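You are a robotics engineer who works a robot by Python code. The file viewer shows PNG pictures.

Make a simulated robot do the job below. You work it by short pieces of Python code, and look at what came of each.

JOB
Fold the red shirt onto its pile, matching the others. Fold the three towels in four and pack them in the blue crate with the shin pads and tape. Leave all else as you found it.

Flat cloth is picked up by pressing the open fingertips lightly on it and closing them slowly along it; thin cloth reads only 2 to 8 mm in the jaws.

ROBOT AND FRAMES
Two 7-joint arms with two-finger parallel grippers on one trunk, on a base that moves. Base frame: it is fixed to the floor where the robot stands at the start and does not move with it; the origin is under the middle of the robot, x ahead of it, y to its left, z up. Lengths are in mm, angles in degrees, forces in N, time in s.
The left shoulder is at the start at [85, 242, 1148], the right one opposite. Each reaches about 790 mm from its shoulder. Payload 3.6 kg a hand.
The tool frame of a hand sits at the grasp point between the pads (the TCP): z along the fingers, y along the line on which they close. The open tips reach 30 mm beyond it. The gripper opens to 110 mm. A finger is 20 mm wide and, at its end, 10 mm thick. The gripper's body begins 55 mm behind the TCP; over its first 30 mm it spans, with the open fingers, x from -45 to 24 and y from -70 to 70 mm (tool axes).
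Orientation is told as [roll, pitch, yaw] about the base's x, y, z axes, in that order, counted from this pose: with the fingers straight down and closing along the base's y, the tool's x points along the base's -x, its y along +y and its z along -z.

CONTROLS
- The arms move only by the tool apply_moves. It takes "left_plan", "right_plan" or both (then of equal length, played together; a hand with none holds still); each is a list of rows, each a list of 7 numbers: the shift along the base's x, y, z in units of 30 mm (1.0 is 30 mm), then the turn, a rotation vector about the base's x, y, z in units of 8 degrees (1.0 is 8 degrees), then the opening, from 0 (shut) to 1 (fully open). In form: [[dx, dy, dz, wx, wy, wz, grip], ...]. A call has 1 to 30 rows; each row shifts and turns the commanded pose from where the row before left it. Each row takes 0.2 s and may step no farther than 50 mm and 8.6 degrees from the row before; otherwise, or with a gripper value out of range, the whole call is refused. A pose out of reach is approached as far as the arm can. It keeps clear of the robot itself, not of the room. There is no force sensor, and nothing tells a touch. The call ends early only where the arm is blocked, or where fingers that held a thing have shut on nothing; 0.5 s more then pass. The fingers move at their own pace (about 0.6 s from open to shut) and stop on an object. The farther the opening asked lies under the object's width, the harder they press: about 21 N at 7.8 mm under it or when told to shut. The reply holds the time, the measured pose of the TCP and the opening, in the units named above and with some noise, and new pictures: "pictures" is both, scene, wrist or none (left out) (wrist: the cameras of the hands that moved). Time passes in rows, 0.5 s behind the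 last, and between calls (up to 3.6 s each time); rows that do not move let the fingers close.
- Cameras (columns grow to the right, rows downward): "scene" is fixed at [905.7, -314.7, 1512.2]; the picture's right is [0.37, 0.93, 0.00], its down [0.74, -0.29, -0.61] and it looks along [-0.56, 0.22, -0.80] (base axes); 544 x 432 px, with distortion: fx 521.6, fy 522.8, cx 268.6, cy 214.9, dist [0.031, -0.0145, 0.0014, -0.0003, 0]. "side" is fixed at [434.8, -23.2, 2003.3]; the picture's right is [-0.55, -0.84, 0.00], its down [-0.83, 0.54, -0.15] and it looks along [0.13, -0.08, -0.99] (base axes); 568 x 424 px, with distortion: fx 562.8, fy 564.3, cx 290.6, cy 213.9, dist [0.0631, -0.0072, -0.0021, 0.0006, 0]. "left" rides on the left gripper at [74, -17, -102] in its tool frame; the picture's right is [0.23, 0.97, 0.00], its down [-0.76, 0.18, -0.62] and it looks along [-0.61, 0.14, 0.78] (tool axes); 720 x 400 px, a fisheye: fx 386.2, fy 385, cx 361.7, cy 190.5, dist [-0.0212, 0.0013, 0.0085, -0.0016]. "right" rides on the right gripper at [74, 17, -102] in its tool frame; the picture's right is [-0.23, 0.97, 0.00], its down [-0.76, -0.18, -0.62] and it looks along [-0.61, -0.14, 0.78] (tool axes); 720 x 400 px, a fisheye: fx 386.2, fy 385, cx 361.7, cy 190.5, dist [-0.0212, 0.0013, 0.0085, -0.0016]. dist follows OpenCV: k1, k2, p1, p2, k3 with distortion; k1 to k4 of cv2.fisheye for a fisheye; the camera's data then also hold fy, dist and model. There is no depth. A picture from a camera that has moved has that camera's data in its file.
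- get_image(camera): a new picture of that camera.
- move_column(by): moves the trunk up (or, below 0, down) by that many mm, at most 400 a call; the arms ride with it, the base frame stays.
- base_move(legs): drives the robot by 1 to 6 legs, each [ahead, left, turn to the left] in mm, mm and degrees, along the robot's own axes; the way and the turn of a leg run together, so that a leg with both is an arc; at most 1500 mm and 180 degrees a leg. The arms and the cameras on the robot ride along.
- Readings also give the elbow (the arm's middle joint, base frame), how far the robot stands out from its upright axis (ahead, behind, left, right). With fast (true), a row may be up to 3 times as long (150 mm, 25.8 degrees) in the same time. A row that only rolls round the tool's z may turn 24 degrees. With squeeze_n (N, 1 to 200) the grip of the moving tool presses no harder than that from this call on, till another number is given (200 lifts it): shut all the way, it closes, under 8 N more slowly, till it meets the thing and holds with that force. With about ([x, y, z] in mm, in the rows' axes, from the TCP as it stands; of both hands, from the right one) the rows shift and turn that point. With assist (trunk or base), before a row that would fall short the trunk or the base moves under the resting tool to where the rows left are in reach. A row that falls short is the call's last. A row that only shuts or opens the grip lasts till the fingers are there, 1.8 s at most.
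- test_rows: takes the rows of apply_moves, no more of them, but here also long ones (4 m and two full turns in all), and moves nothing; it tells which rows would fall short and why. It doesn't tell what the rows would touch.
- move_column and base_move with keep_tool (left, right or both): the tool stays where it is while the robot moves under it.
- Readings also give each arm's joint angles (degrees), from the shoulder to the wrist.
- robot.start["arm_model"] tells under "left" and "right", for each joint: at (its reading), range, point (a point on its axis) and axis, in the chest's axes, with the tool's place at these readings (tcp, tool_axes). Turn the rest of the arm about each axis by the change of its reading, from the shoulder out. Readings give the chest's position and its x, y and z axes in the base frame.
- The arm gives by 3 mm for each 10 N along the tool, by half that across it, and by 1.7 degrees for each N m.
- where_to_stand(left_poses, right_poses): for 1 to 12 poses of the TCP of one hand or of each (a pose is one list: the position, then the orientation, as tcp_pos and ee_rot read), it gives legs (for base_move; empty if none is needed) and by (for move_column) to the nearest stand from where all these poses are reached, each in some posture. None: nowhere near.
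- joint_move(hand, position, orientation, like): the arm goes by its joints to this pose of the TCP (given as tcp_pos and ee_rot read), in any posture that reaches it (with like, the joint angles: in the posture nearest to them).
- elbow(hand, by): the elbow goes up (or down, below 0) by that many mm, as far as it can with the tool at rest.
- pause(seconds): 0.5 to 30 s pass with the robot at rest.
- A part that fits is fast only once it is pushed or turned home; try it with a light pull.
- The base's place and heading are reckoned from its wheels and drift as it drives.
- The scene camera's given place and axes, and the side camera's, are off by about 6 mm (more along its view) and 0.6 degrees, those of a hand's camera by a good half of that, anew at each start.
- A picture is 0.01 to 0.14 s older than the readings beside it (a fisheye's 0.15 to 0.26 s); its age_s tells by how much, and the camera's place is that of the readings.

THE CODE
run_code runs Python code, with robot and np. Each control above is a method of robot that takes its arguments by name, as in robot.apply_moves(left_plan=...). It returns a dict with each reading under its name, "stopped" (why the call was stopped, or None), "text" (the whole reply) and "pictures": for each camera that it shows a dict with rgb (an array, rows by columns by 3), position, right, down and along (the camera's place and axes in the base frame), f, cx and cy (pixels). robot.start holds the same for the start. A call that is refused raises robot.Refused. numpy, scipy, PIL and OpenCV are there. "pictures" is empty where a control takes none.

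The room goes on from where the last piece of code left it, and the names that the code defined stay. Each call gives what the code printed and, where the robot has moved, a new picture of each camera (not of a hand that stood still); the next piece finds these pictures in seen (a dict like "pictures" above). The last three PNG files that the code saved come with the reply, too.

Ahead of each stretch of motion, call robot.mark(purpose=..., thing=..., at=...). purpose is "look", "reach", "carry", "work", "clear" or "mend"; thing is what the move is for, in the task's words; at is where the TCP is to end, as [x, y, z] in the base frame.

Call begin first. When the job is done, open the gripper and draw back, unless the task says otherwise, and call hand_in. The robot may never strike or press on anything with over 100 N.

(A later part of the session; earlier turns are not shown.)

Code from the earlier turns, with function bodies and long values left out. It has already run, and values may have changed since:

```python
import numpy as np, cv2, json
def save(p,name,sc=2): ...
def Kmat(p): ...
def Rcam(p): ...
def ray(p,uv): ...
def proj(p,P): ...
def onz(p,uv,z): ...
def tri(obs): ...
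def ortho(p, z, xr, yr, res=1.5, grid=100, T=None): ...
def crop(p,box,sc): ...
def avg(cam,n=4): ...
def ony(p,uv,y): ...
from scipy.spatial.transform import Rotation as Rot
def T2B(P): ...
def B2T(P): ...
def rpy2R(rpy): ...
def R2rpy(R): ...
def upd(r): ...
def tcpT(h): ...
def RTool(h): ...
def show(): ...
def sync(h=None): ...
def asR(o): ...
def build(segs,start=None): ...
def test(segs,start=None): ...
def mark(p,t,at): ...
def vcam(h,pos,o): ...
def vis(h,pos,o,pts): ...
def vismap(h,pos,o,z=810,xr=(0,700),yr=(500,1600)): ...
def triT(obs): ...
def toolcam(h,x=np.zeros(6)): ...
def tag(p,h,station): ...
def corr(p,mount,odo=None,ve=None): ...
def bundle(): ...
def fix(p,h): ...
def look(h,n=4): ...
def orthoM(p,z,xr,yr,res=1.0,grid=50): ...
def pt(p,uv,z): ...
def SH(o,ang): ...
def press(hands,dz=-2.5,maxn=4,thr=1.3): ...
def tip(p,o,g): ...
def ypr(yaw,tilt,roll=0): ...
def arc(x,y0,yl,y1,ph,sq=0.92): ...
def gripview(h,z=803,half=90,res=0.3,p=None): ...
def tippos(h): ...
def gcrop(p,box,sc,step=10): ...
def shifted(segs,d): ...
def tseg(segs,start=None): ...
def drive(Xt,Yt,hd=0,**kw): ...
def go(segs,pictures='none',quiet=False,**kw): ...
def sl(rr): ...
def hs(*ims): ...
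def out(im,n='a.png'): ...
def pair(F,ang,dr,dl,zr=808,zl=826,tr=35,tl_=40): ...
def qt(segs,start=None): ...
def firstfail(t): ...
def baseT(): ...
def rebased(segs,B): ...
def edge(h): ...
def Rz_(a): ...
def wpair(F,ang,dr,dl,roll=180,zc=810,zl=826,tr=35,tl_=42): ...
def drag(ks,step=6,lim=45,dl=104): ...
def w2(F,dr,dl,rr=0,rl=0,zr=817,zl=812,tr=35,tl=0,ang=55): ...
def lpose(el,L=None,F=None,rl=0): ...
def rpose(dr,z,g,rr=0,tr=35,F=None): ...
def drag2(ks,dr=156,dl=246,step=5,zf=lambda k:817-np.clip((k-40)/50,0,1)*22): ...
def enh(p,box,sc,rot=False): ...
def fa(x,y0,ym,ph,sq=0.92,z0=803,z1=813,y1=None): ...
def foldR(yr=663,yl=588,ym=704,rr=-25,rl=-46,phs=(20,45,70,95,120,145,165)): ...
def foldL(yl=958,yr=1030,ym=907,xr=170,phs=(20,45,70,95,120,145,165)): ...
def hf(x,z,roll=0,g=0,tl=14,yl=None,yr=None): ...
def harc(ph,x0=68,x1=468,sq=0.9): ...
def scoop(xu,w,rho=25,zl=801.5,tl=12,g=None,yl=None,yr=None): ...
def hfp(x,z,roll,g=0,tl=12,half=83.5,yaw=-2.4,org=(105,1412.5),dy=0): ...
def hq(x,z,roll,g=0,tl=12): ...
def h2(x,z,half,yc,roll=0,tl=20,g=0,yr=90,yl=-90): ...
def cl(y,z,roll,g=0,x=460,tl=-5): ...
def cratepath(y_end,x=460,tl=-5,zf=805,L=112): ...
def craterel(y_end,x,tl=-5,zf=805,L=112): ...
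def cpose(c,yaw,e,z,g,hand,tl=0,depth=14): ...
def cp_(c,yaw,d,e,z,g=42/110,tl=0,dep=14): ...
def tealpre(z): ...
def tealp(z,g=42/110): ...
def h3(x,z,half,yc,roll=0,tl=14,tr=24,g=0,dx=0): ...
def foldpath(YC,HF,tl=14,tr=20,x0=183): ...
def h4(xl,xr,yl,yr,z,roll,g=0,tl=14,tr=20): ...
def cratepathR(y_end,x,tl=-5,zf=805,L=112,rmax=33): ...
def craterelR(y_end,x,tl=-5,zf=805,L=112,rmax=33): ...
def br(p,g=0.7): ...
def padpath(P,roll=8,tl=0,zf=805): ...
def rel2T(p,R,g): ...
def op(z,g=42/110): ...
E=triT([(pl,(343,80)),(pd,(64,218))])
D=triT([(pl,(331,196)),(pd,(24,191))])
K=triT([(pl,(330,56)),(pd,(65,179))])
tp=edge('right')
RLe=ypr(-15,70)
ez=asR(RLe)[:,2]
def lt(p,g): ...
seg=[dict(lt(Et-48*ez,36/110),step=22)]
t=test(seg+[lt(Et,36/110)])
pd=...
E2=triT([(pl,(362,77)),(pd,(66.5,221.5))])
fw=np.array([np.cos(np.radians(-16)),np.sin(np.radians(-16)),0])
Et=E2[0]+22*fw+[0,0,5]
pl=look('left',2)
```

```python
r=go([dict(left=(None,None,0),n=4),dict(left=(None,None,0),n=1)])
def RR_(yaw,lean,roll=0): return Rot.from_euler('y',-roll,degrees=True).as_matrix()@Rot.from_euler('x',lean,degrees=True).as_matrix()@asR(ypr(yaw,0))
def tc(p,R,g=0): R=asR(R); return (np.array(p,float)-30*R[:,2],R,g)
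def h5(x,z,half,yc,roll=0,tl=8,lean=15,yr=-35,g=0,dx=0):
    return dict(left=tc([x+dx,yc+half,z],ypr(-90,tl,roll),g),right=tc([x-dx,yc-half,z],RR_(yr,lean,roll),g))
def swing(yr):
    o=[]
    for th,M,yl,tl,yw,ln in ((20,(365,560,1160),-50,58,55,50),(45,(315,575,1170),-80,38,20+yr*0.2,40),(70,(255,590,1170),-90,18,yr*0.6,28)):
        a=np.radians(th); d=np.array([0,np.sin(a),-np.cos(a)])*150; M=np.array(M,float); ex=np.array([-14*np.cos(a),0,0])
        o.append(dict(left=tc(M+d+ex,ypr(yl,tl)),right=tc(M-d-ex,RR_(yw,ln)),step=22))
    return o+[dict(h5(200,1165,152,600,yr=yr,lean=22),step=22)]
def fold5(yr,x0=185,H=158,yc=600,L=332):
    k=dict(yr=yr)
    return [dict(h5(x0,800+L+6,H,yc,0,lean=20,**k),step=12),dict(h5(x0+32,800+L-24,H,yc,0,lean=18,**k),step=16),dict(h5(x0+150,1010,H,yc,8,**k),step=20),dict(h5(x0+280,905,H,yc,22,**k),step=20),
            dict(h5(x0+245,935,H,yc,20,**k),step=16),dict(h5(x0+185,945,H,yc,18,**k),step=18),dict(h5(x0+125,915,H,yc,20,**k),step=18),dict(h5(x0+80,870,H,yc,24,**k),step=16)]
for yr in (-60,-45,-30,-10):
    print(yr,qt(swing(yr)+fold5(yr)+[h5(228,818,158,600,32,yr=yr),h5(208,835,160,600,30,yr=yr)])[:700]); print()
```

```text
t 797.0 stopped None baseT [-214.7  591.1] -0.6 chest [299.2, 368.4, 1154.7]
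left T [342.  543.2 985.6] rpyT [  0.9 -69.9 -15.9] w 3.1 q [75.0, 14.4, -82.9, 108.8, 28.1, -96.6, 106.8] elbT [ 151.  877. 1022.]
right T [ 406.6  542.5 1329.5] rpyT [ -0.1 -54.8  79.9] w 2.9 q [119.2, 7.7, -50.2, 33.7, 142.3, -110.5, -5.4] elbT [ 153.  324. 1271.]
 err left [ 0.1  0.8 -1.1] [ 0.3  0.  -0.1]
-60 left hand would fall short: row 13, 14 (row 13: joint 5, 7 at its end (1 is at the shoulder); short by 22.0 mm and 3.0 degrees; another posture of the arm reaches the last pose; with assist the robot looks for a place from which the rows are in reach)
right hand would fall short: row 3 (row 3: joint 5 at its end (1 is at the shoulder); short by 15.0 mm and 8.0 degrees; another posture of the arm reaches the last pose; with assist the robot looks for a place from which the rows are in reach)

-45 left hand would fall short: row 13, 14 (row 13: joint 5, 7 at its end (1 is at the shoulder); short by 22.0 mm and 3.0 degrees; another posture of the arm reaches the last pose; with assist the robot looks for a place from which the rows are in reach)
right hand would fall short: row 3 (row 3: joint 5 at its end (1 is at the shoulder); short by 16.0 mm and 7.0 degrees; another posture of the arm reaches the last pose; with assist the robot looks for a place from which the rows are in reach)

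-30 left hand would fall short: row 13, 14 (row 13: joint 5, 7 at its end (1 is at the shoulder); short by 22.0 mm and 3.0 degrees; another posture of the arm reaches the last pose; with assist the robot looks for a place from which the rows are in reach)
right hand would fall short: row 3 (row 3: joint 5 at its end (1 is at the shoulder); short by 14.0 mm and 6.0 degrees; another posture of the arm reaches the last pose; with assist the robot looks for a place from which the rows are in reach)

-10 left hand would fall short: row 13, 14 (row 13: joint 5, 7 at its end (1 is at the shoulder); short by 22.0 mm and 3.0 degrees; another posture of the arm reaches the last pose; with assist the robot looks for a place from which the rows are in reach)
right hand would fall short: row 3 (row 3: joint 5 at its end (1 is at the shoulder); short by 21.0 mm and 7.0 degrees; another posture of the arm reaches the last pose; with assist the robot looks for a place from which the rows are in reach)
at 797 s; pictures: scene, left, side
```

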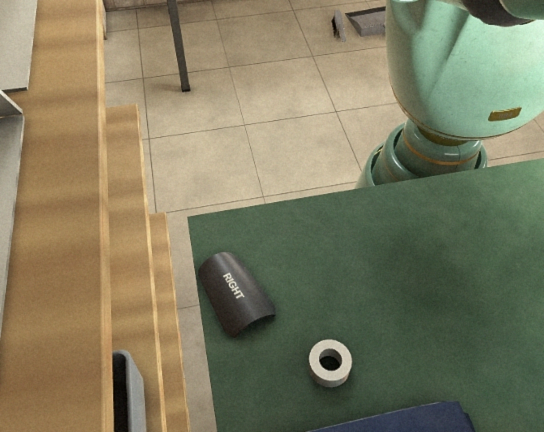

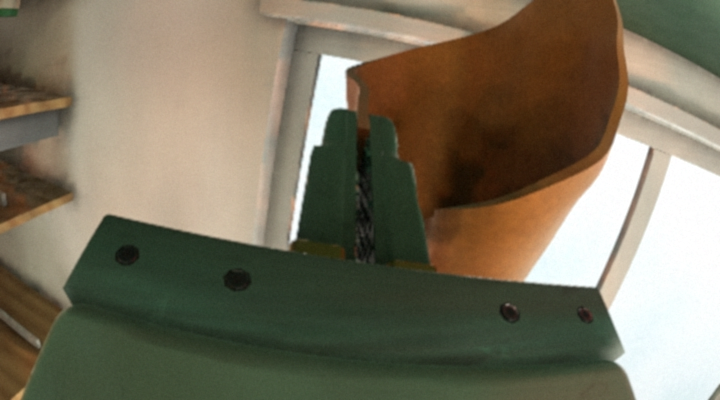

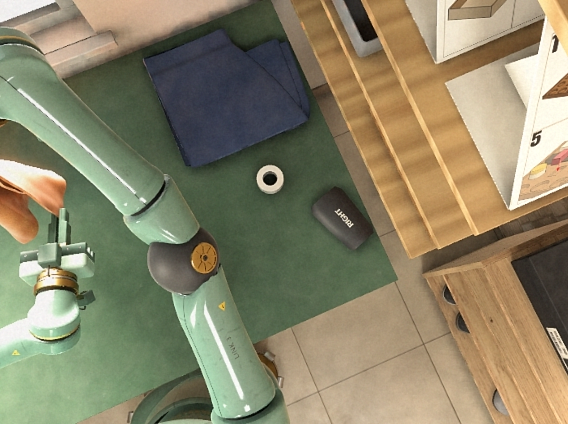

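```python
def swing(yr,ln1,tl1,x1):
    o=[]
    for th,M,yl,tl,yw,ln in ((20,(365,560,1155),-50,58,55,52),(45,(325,575,1155),-80,42,20+yr*0.2,46),(70,(275,590,1158),-90,26,yr*0.6,ln1+4)):
        a=np.radians(th); d=np.array([0,np.sin(a),-np.cos(a)])*150; M=np.array(M,float); ex=np.array([-14*np.cos(a),0,0])
        o.append(dict(left=tc(M+d+ex,ypr(yl,tl)),right=tc(M-d-ex,RR_(yw,ln)),step=22))
    return o+[dict(h5(x1,1160,152,600,yr=yr,lean=ln1,tl=tl1),step=22)]
def fold5(yr,ln1,tl1,x0=200,H=158,yc=600,L=332):
    k=dict(yr=yr,tl=14)
    return [dict(h5(x0,800+L+6,H,yc,0,lean=ln1-2,yr=yr,tl=tl1),step=12),dict(h5(x0+32,800+L-24,H,yc,0,lean=ln1-8,**k),step=16),dict(h5(x0+150,1010,H,yc,8,**k),step=20),dict(h5(x0+275,910,H,yc,22,**k),step=20),
            dict(h5(x0+240,938,H,yc,20,**k),step=16),dict(h5(x0+185,945,H,yc,18,**k),step=18),dict(h5(x0+125,915,H,yc,20,**k),step=18),dict(h5(x0+80,870,H,yc,24,**k),step=16)]
for yr in (-60,-40):
  for ln1,tl1 in ((30,16),(38,20)):
    sg=swing(yr,ln1,tl1,215)+fold5(yr,ln1,tl1)+[h5(243,818,158,600,30,yr=yr,tl=14),h5(222,835,160,600,28,yr=yr,tl=14)]
    print(yr,ln1,qt(sg)[:520]); print()
```

```text
-60 30 every row is in reach

-60 38 every row is in reach

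-40 30 every row is in reach

-40 38 every row is in reach
at 797 s; pictures: scene, side
```

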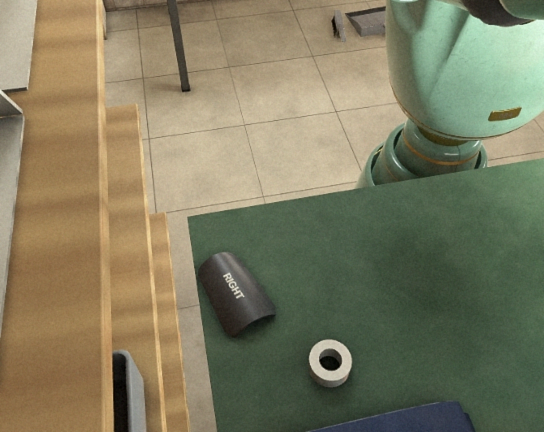

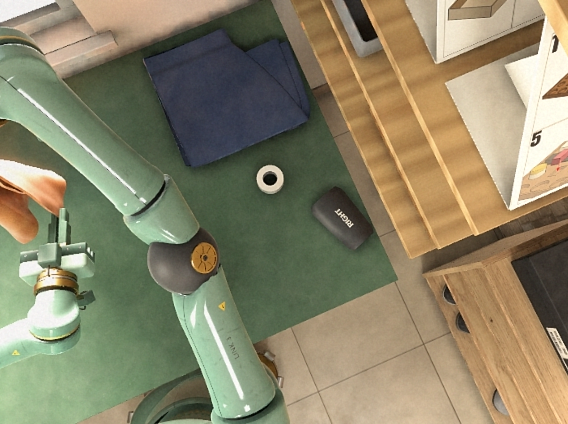

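```python
for yr in (-85,-75,-60):
    sg=swing(yr,32,16,215)
    t=qt(sg+fold5(yr,32,16)+[h5(243,818,158,600,30,yr=yr,tl=14),h5(222,835,160,600,28,yr=yr,tl=14)]); t2=test(sg)
    if 'every row' in t and 'every row' in t2: break
print(yr); YR5=yr
if 'every row' in t2:
    mark('work','orange towel: hang it by two corners',[215,600,1188])
    r=go(sg)
    pl=look('left',3); pr=look('right',3); pd=look('side',3); ps=look('scene',3)
    out(hs(gcrop(br(pl),(270,0,450,260),3.6,20),gcrop(br(pr),(270,0,450,260),3.6,20)),'a.png')
```

```text
24 rows: every row is in reach
22 rows: every row is in reach
-75
t 801.9 stopped None baseT [-214.7  591.1] -0.6 chest [299.4, 368.4, 1153.4]
left T [ 214.5  760.6 1188.2] rpyT [  0.1 -16.1 -90. ] w 2.9 q [137.7, 48.1, -96.1, 105.7, 163.1, -109.2, 6.7] elbT [  57. 1041. 1287.]
right T [ 215.3  433.4 1185.6] rpyT [  9.1  30.8 -72.6] w 2.9 q [125.3, 52.4, -84.5, 107.5, 158.8, -97.2, 165.2] elbT [  54.  116. 1243.]
 err left [-0.5  0.3 -0.6] [-0.1 -0.1  0. ]
 err right [0.3 1.3 0.2] [-0.   0.1 -0.1]
at 804 s; pictures: scene, right, left, side, a.png
```

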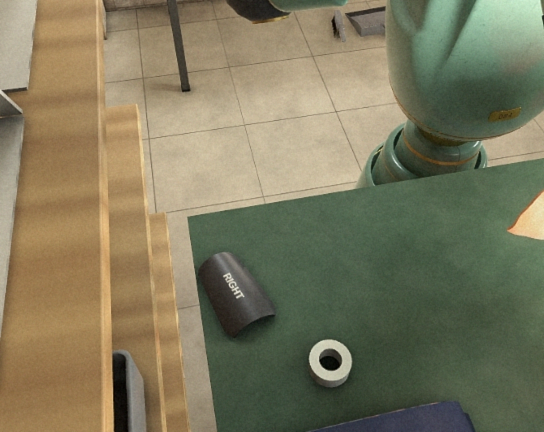

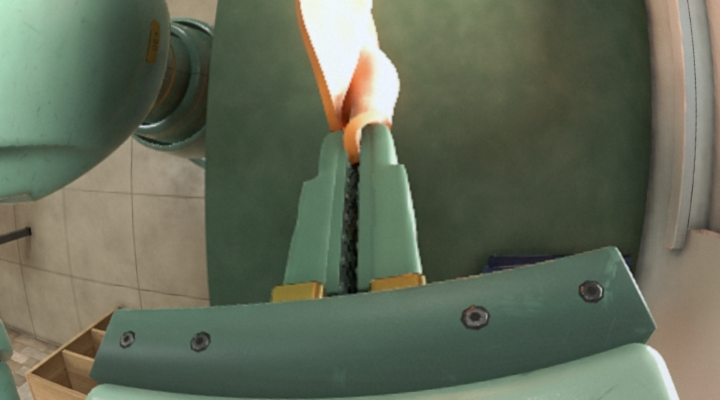

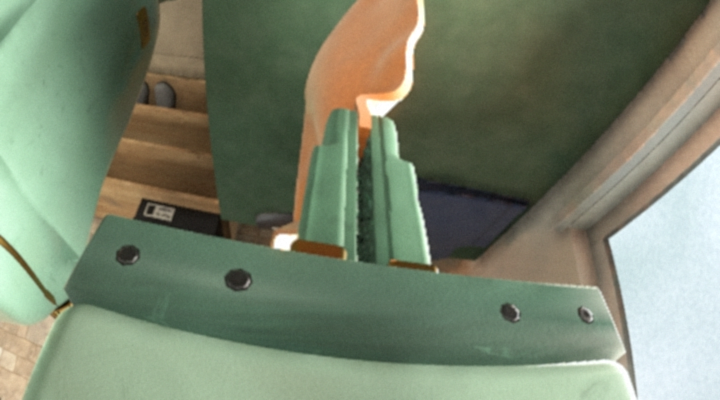

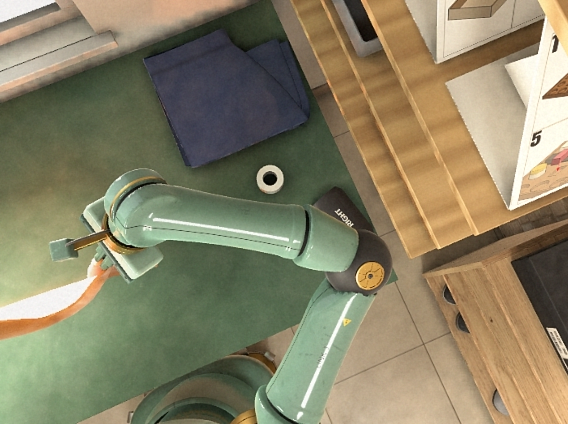

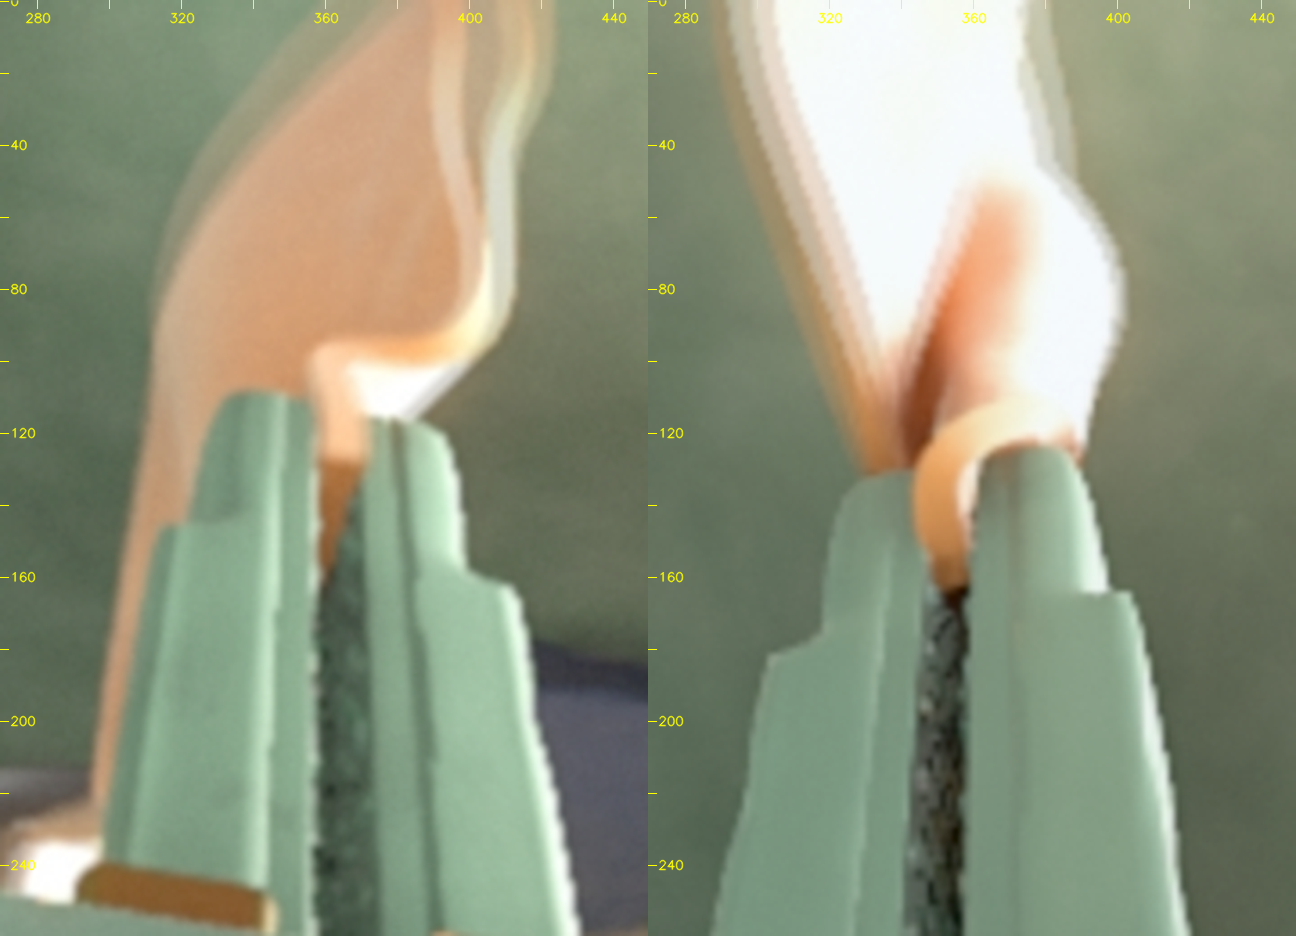

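```python
pl=look('left',3); pr=look('right',3); pd=look('side',5); ps=look('scene',3)
q=dict(pr,rgb=np.clip(255*(pr['rgb']/255.)**1.3,0,255).astype(np.uint8))
out(hs(gcrop(pl,(250,0,450,270),3.4,20),gcrop(q,(270,0,450,200),4.6,20)),'a.png')
out(hs(gcrop(pd,(0,220,150,350),6,20),gcrop(ps,(484,170,544,260),7,20)),'b.png')
print([pt(ps,(508,231),z).round() for z in (805,830,860,900)])
```

```text
[array([147., 511., 805.]), array([161., 493., 830.]), array([179., 473., 860.]), array([203., 445., 900.])]
at 807 s; pictures: a.png, b.png
```

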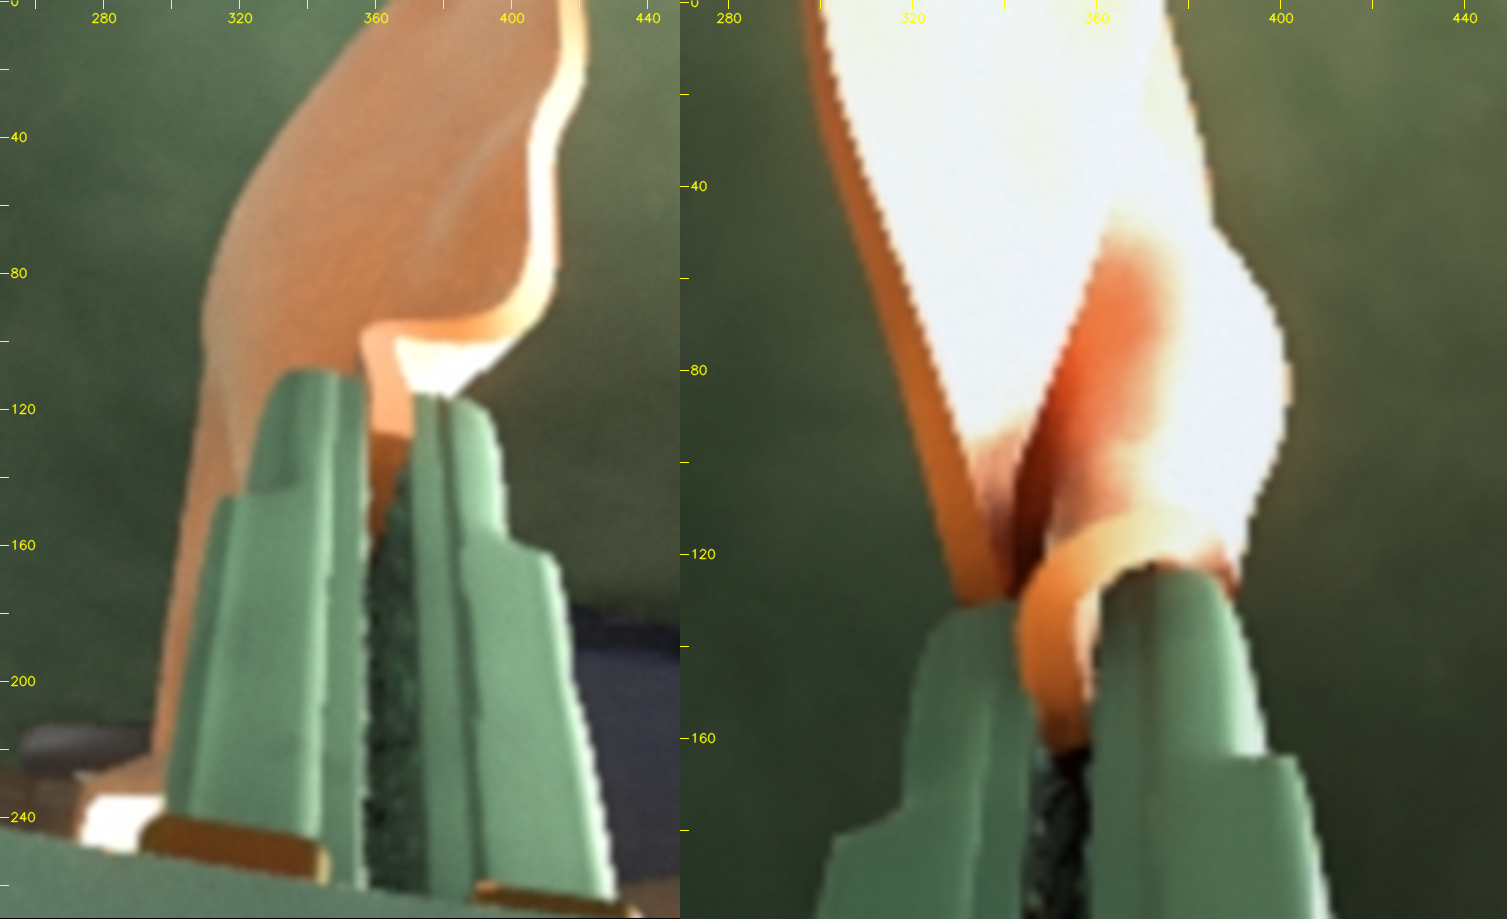

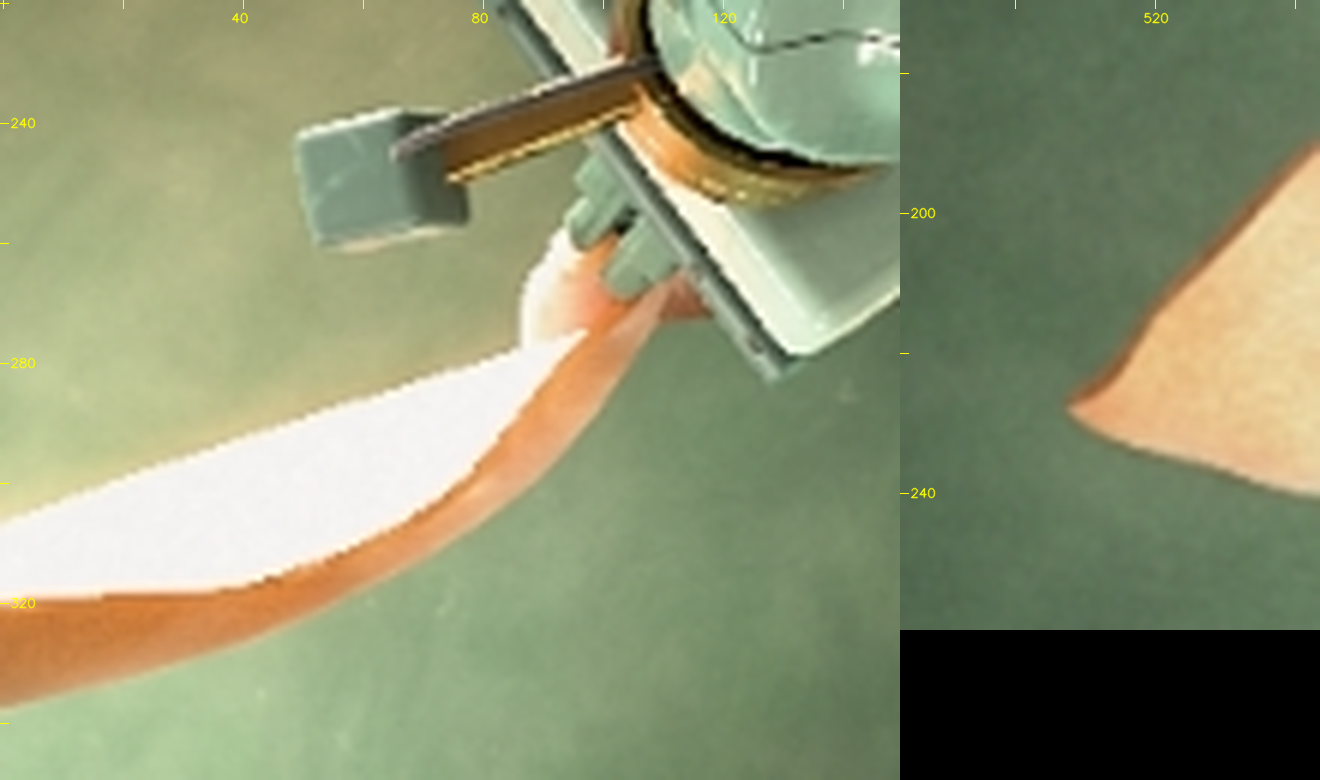

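```python
def foldpath5(yc,H,x0=200,yr=-75):
    d=x0-183; k=dict(yr=yr,tl=12)
    return [dict(h5(x0,1110,H-2,yc,0,lean=26,**k),step=22),dict(h5(183+d,1072,H,yc,0,lean=22,**k),step=14),dict(h5(215+d,1043,H,yc,0,lean=18,**k),step=16),dict(h5(315+d,962,H,yc,6,**k),step=20),dict(h5(416+d,880,H,yc,15,**k),step=20),
     dict(h5(390+d,905,H,yc,13,**k),step=16),dict(h5(345+d,916,H,yc,14,**k),step=18),dict(h5(300+d,898,H,yc,20,**k),step=18),dict(h5(262+d,866,H,yc,24,**k),step=16)]
seg=foldpath5(600,159,205)
fin=[dict(h5(243,821,159,600,32,yr=-75,tl=12),step=12),dict(h5(222,836,163,600,30,yr=-75,tl=12),step=12)]
t=test(seg+fin)
if 'every row' in t:
    mark('work','orange towel: fold in half',[272,600,893])
    r=go(seg)
    pl=look('left',3); pr=look('right',3); pd=look('side',3); ps=look('scene',3)
    a=orthoM(br(pl),804,(130,450),(380,820),0.6,50); b=orthoM(br(pd),804,(130,450),(380,820),0.6,50)
    out(hs(a,b),'b.png')
    out(hs(orthoM(br(pr),804,(130,450),(350,600),0.6,50),orthoM(br(ps),804,(130,450),(350,600),0.6,50)),'c.png')
```

```text
45 rows: every row is in reach
t 815.4 stopped None baseT [-214.7  591.1] -0.6 chest [299.3, 368.6, 1154.9]
left T [272.1 764.2 892.1] rpyT [ 24.1 -12.  -89.9] w 2.9 q [96.1, 52.7, -103.2, 123.1, 76.0, -71.6, 13.2] elbT [  82. 1059. 1130.]
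right T [273.6 434.1 892.5] rpyT [ 27.1   7.  -70.3] w 2.9 q [91.7, 49.6, -97.8, 120.5, 77.4, -70.0, 169.8] elbT [  83.  126. 1114.]
 err left [ 0.3 -0.5 -0.7] [ 0.  -0.1  0.1]
 err right [1.4 0.9 0. ] [-0.1  0.1 -0.2]
at 815 s; pictures: scene, right, left, side, b.png, c.png
```

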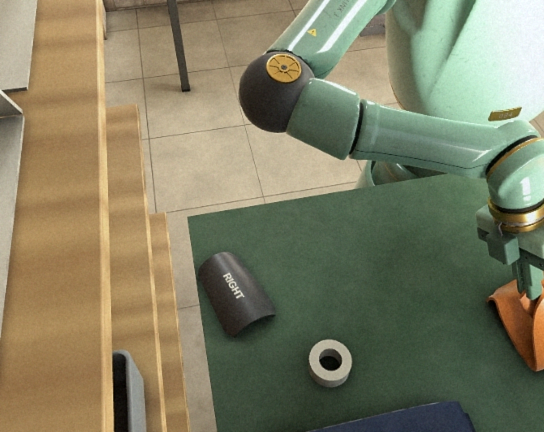

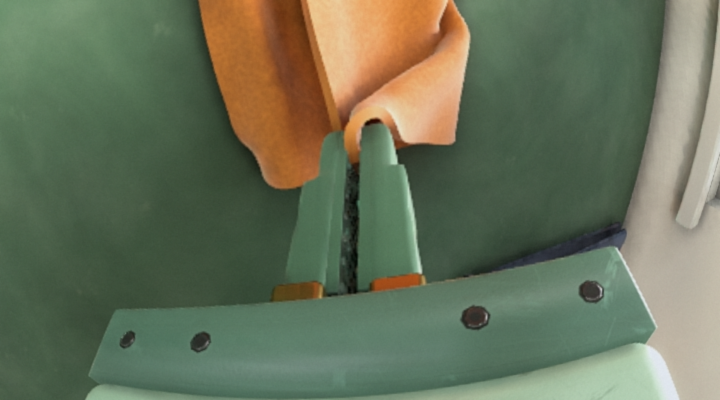

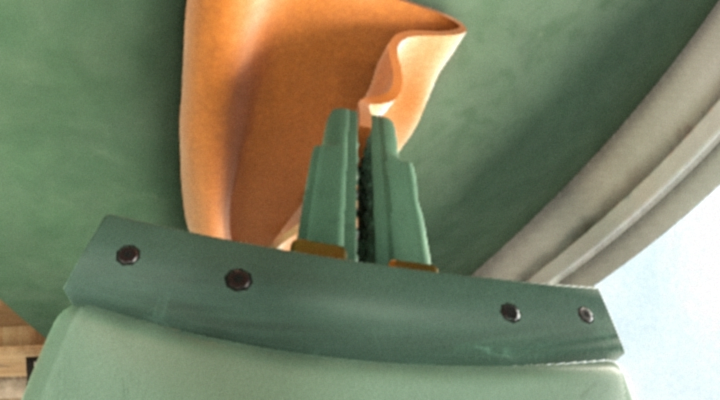

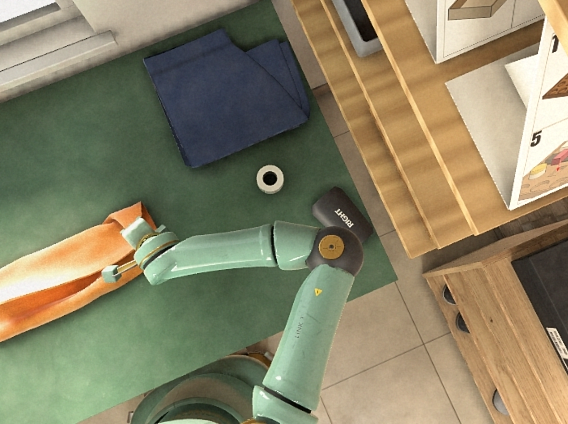

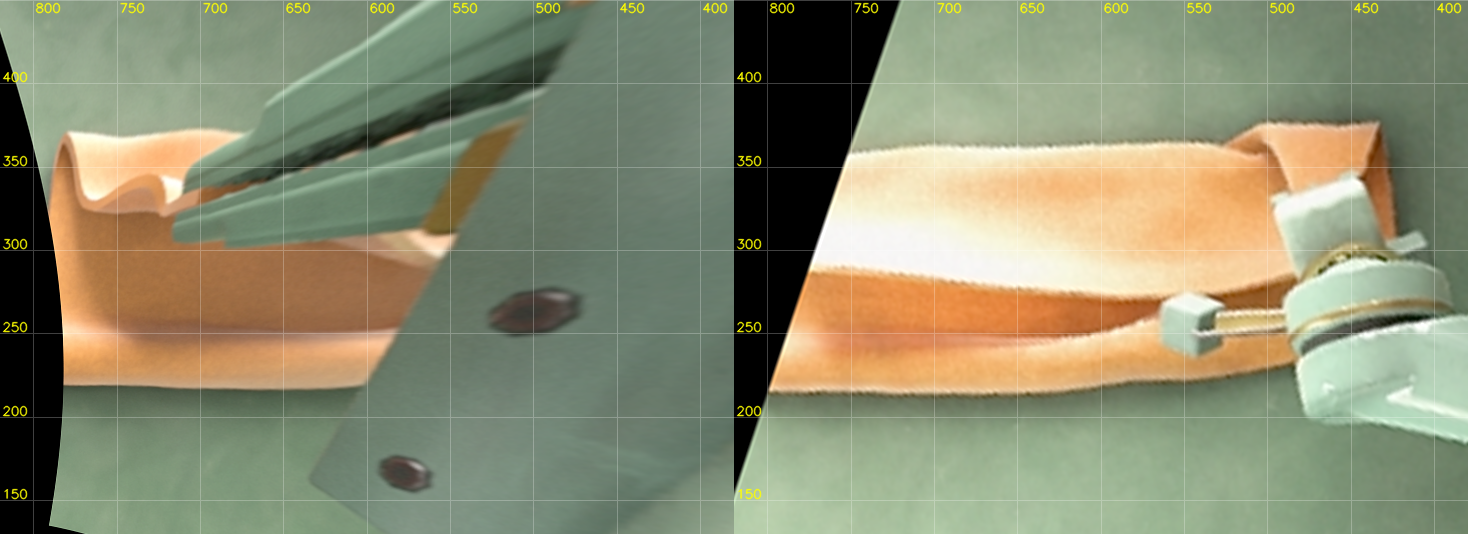

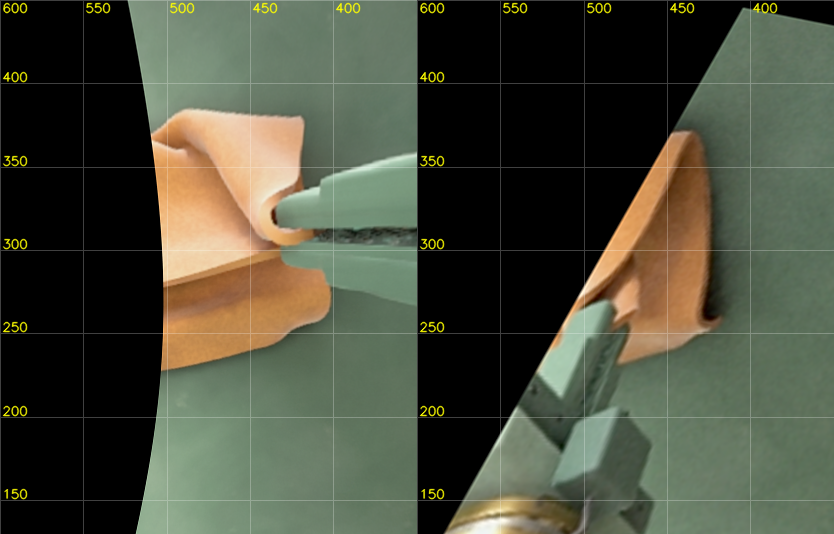

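```python
k=dict(yr=-75,tl=10)
seg=[dict(h5(290,960,161,600,12,lean=18,**k),step=24),dict(h5(250,1080,164,600,0,lean=22,**k),step=26),dict(h5(195,1150,168,600,0,lean=32,yr=-75,tl=14),step=20)]
t=test(seg)
if 'every row' in t:
    mark('mend','orange towel: hang and lay again',[195,600,1178])
    r=go(seg)
    r=upd(robot.pause(seconds=1.0))
    pl=look('left',3); pr=look('right',2); pd=look('side',3); ps=look('scene',3)
    out(hs(gcrop(pl,(250,0,450,270),3.4,20),gcrop(pr,(270,0,450,200),4.6,20)),'a.png')
    out(hs(gcrop(pd,(0,220,150,350),6,20),gcrop(ps,(474,160,544,270),7,20)),'b.png')
```

```text
15 rows: every row is in reach
t 818.8 stopped None baseT [-214.8  591.1] -0.6 chest [299.2, 368.7, 1154.1]
left T [ 195.6  776.1 1178.3] rpyT [  0.2 -14.1 -90. ] w 2.9 q [139.0, 51.8, -96.9, 111.1, 163.0, -110.2, 8.6] elbT [  43. 1056. 1283.]
right T [ 196.2  417.1 1175.9] rpyT [  9.1  30.8 -72.5] w 2.9 q [125.8, 57.3, -85.3, 112.6, 159.1, -96.4, 164.6] elbT [  35.   99. 1236.]
 err left [ 0.6  0.8 -0.8] [-0.1 -0.2  0. ]
 err right [1.2 1.  0.5] [-0.   0.1  0. ]
at 822 s; pictures: scene, right, left, side, a.png, b.png
```

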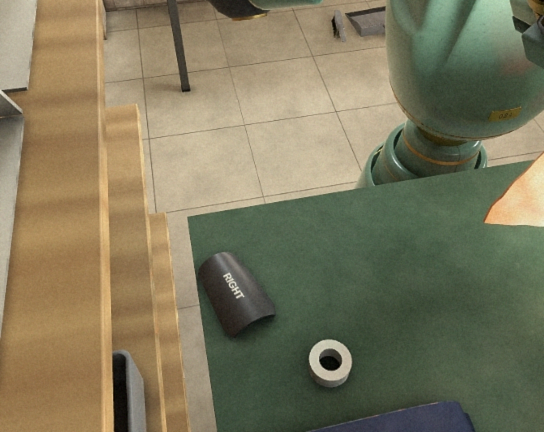

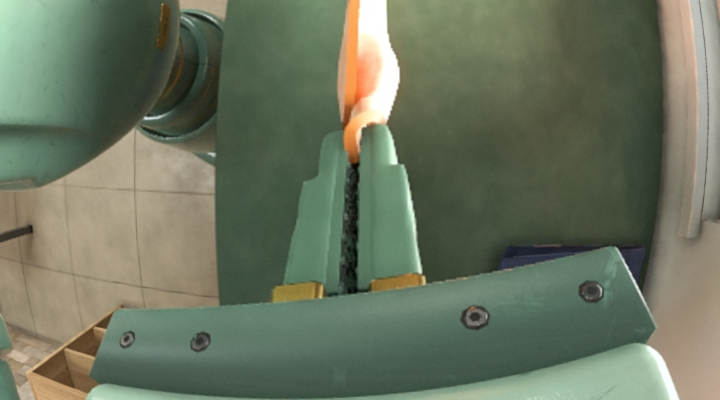

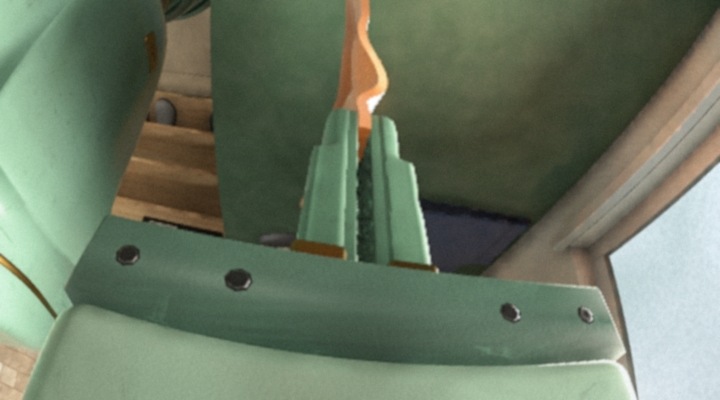

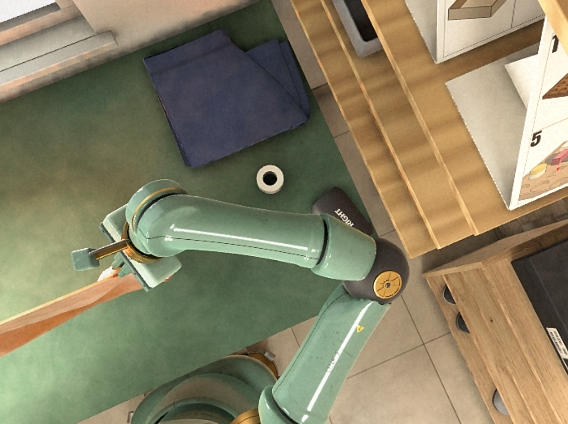

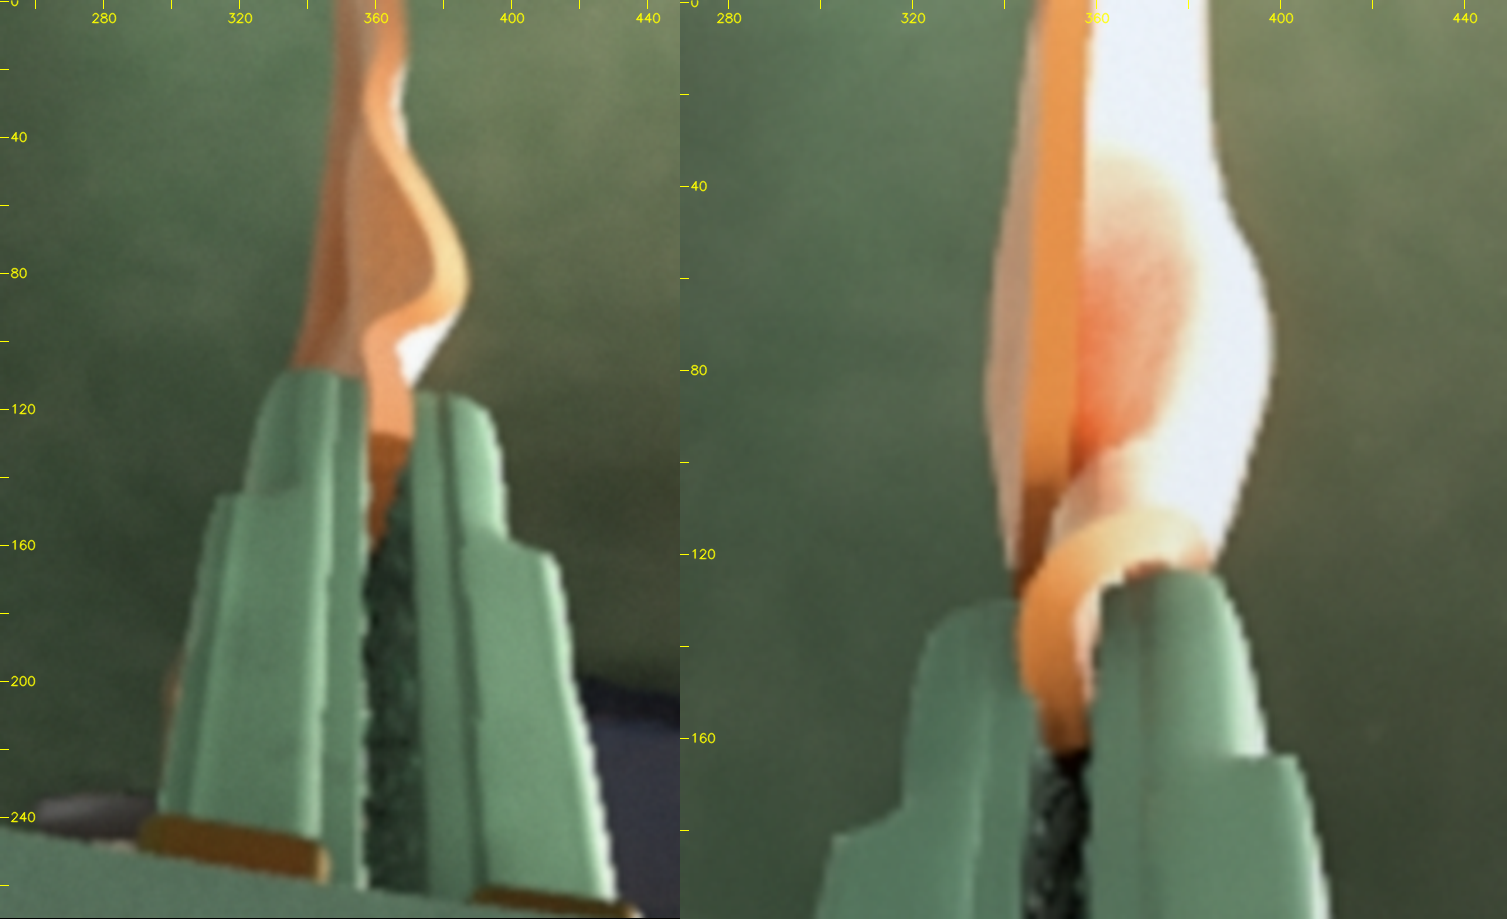

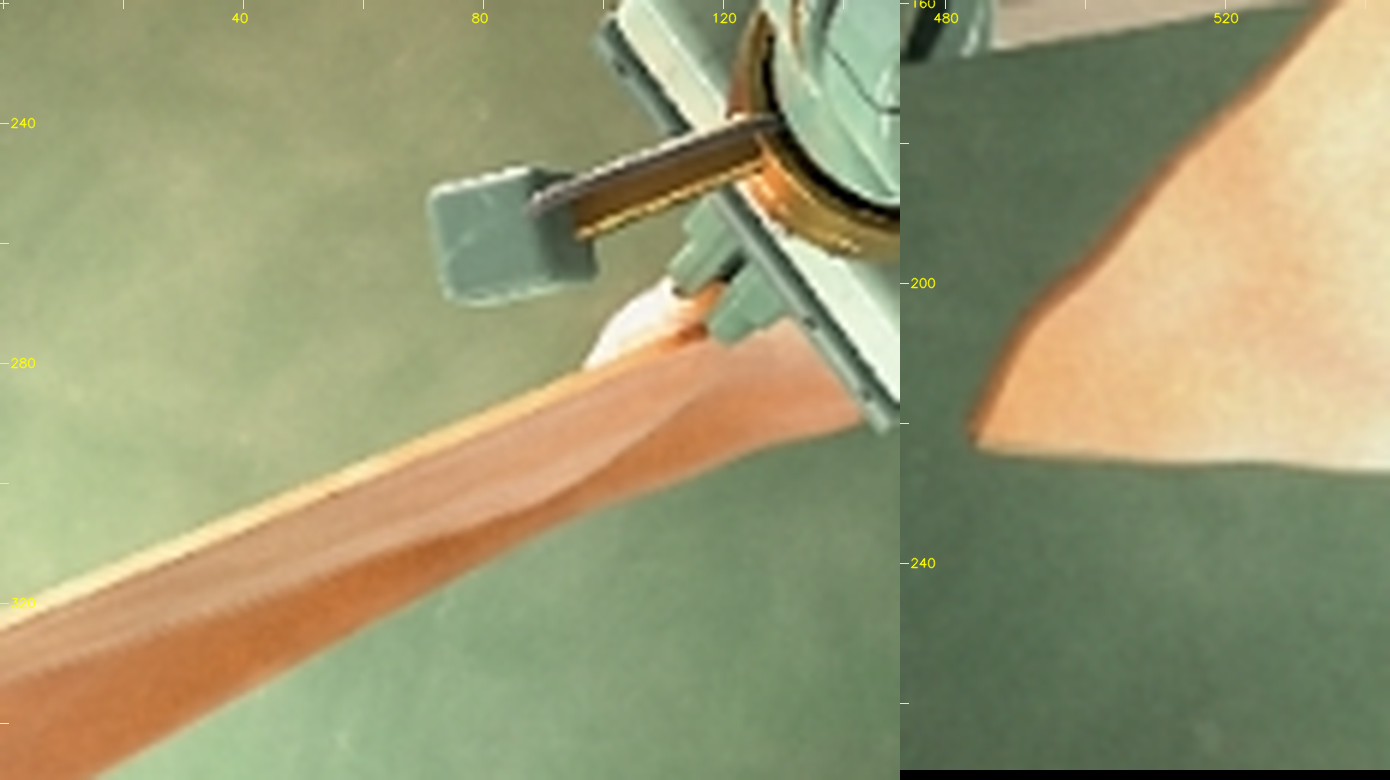

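```python
for uv in ((484,223),(515,225.5),(543,227)):
    print(uv,[pt(ps,uv,z).round().tolist() for z in (850,870,890,910)])
for uv in ((140,290),(100,303),(60,325),(15,349)):
    print('side',uv,[pt(pd,uv,z).round().tolist() for z in (860,890)])
```

```text
(484, 223) [[151.0, 450.0, 850.0], [164.0, 437.0, 870.0], [176.0, 424.0, 890.0], [189.0, 411.0, 910.0]]
(515, 225.5) [[166.0, 495.0, 850.0], [178.0, 481.0, 870.0], [190.0, 466.0, 890.0], [202.0, 452.0, 910.0]]
(543, 227) [[177.0, 536.0, 850.0], [189.0, 520.0, 870.0], [200.0, 505.0, 890.0], [212.0, 489.0, 910.0]]
side (140, 290) [[192.0, 489.0, 860.0], [188.0, 482.0, 890.0]]
side (100, 303) [[200.0, 571.0, 860.0], [196.0, 562.0, 890.0]]
side (60, 325) [[191.0, 657.0, 860.0], [187.0, 646.0, 890.0]]
side (15, 349) [[183.0, 751.0, 860.0], [179.0, 737.0, 890.0]]
at 822 s; pictures: none, as the robot has not moved
```

```python
H=167; k=dict(yr=-75,tl=12)
seg=[dict(h5(180,1090,H,600,0,lean=28,**k),step=18),dict(h5(215,1068,H,600,0,lean=24,**k),step=13),dict(h5(255,1040,H,600,0,lean=20,**k),step=15),dict(h5(345,965,H,600,8,**k),step=20),dict(h5(452,882,H,600,20,**k),step=20),
     dict(h5(422,906,H,600,16,**k),step=16),dict(h5(376,916,H,600,15,**k),step=18),dict(h5(331,898,H,600,20,**k),step=18),dict(h5(296,868,H,600,24,**k),step=16)]
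t=test(seg)
if 'every row' in t:
    mark('work','orange towel: fold in half',[284,600,895])
    r=go(seg)
    pl=look('left',3); pr=look('right',3); pd=look('side',3); ps=look('scene',3)
    a=orthoM(br(pl),804,(130,450),(380,820),0.6,50); b=orthoM(br(pd),804,(130,450),(380,820),0.6,50)
    out(hs(a,b),'b.png')
    out(hs(orthoM(br(pr),804,(130,450),(350,600),0.6,50),orthoM(br(ps),804,(130,450),(350,600),0.6,50)),'c.png')
```

```text
38 rows: every row is in reach
t 830.6 stopped None baseT [-214.7  591.1] -0.6 chest [298.9, 368.5, 1154.6]
left T [284.2 773.8 894.3] rpyT [ 24.  -12.3 -89.8] w 2.9 q [96.3, 53.5, -102.7, 120.6, 77.7, -69.8, 9.1] elbT [  80. 1062. 1131.]
right T [284.9 425.4 894.8] rpyT [ 27.1   6.9 -70.3] w 2.9 q [92.0, 50.2, -97.4, 118.3, 79.0, -68.8, 166.3] elbT [  80.  124. 1116.]
 err left [ 0.4  1.1 -0.5] [-0.3 -0.   0.2]
 err right [0.7 0.2 0.3] [-0.2  0.1 -0.2]
at 831 s; pictures: scene, right, left, side, b.png, c.png
```

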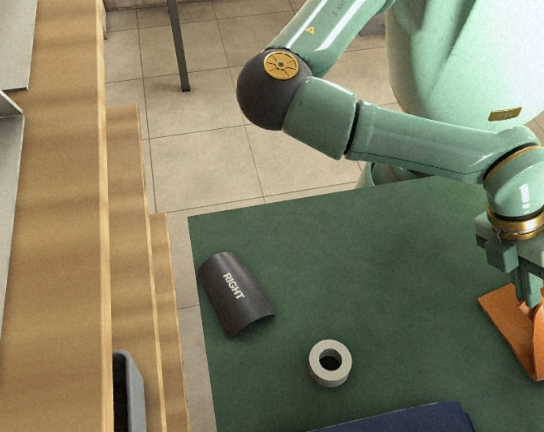

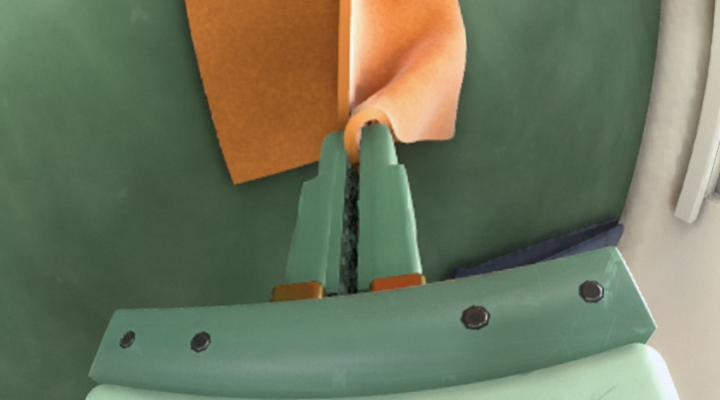

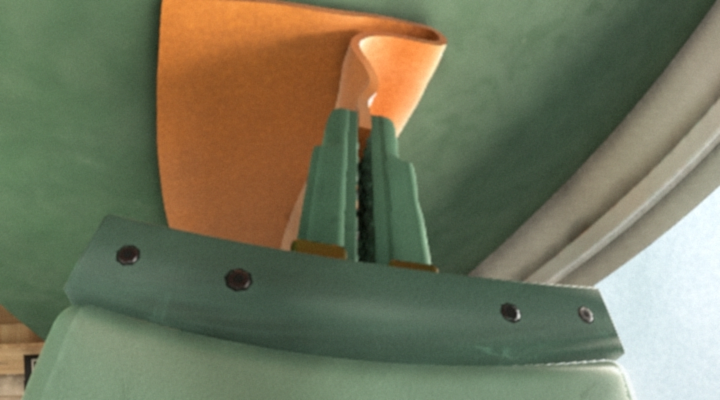

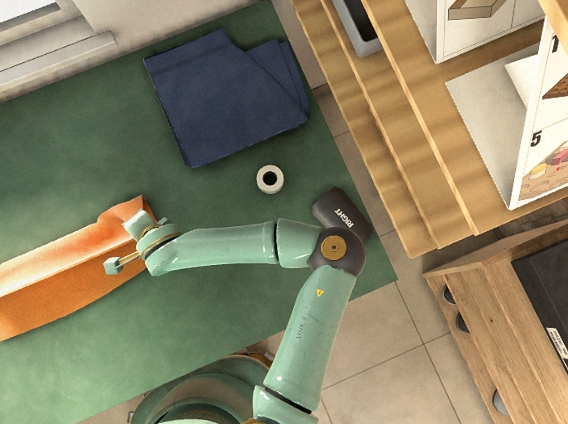

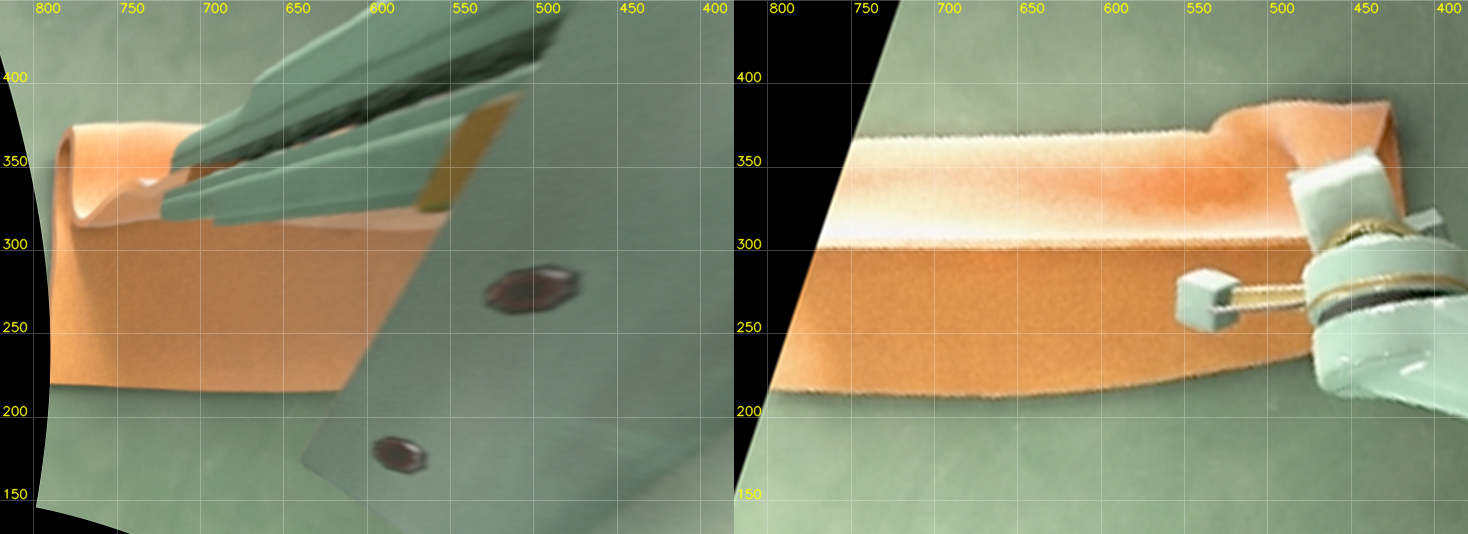

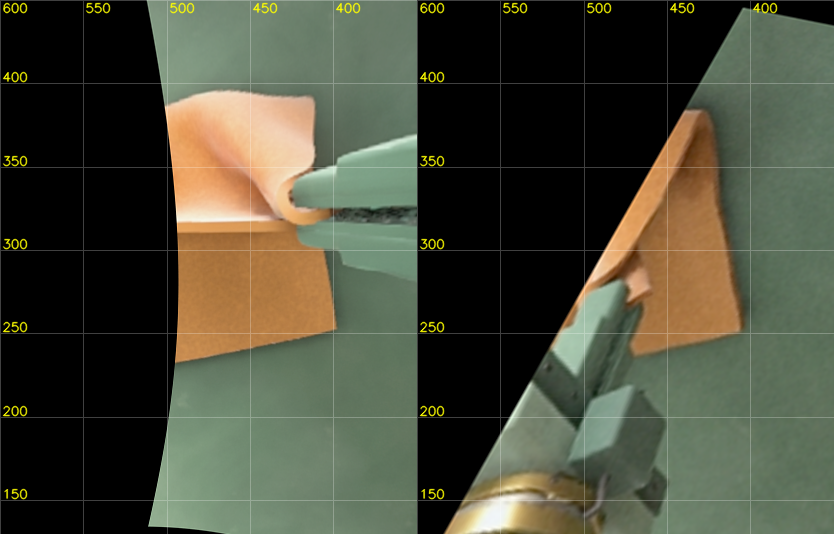

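```python
def h6(xl,xr,yl,yr,z,roll,g=0,tl=12,lean=15): return dict(left=tc([xl,yl,z],ypr(-90,tl,roll),g),right=tc([xr,yr,z],RR_(-75,lean,roll),g))
fin=[dict(h6(270,266,770,436,840,30),step=12),dict(h6(250,245,772,438,821,34),step=8)]
rel=[dict(h6(249,244,772,436,824,34,0.22),n=3),dict(h6(230,232,778,426,842,30,0.22),step=10),
     dict(left=tc([245,760,900],ypr(-105,10,14),0.4),right=tc([225,395,895],RR_(-55,10,12),0.5),step=25)]
nxt=[dict(left=tip([298,610,935],ypr(-180,0),58/110),right=tip([215,335,935],ypr(-5,5,0),0.9),step=25)]
t=test(fin+rel+nxt)
if 'every row' in t:
    r=go(fin,quiet=True)
    mark('clear','orange towel, folded in half',[240,580,925])
    r=go(rel,quiet=True)
    mark('reach','middle of the orange towel',[298,610,965])
    r=go(nxt)
    pl=look('left',3); pd=look('side',4); ps=look('scene',4)
    a=orthoM(br(pl),812,(170,420),(370,830),0.6,50); b=orthoM(br(pd),812,(170,420),(370,830),0.6,50)
    out(np.vstack([a,b]),'b.png'); out(gcrop(br(ps),(460,250,544,400),6,20),'c.png')
```

```text
27 rows: every row is in reach
t 838.9 stopped None baseT [-214.7  591.1] -0.5 chest [299.4, 368.5, 1153.6]
left T [299.3 609.9 964.8] rpyT [  0.3  -0.3 179.9] w 57.1 q [105.9, 13.8, -96.8, 84.7, 128.1, -102.4, -77.2] elbT [ 179.  873. 1177.]
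right T [216.  335.7 964.4] rpyT [ 0.  -4.9 -5.1] w 98.9 q [83.5, 57.6, -69.4, 123.6, 123.3, -121.8, 109.7] elbT [  46.   96. 1105.]
 err left [ 1.3 -0.1 -0.2] [-0.3  0.3 -0.1]
 err right [ 0.3  0.8 -0.8] [ 0.   0.1 -0.1]
at 839 s; pictures: scene, right, left, side, b.png, c.png
```

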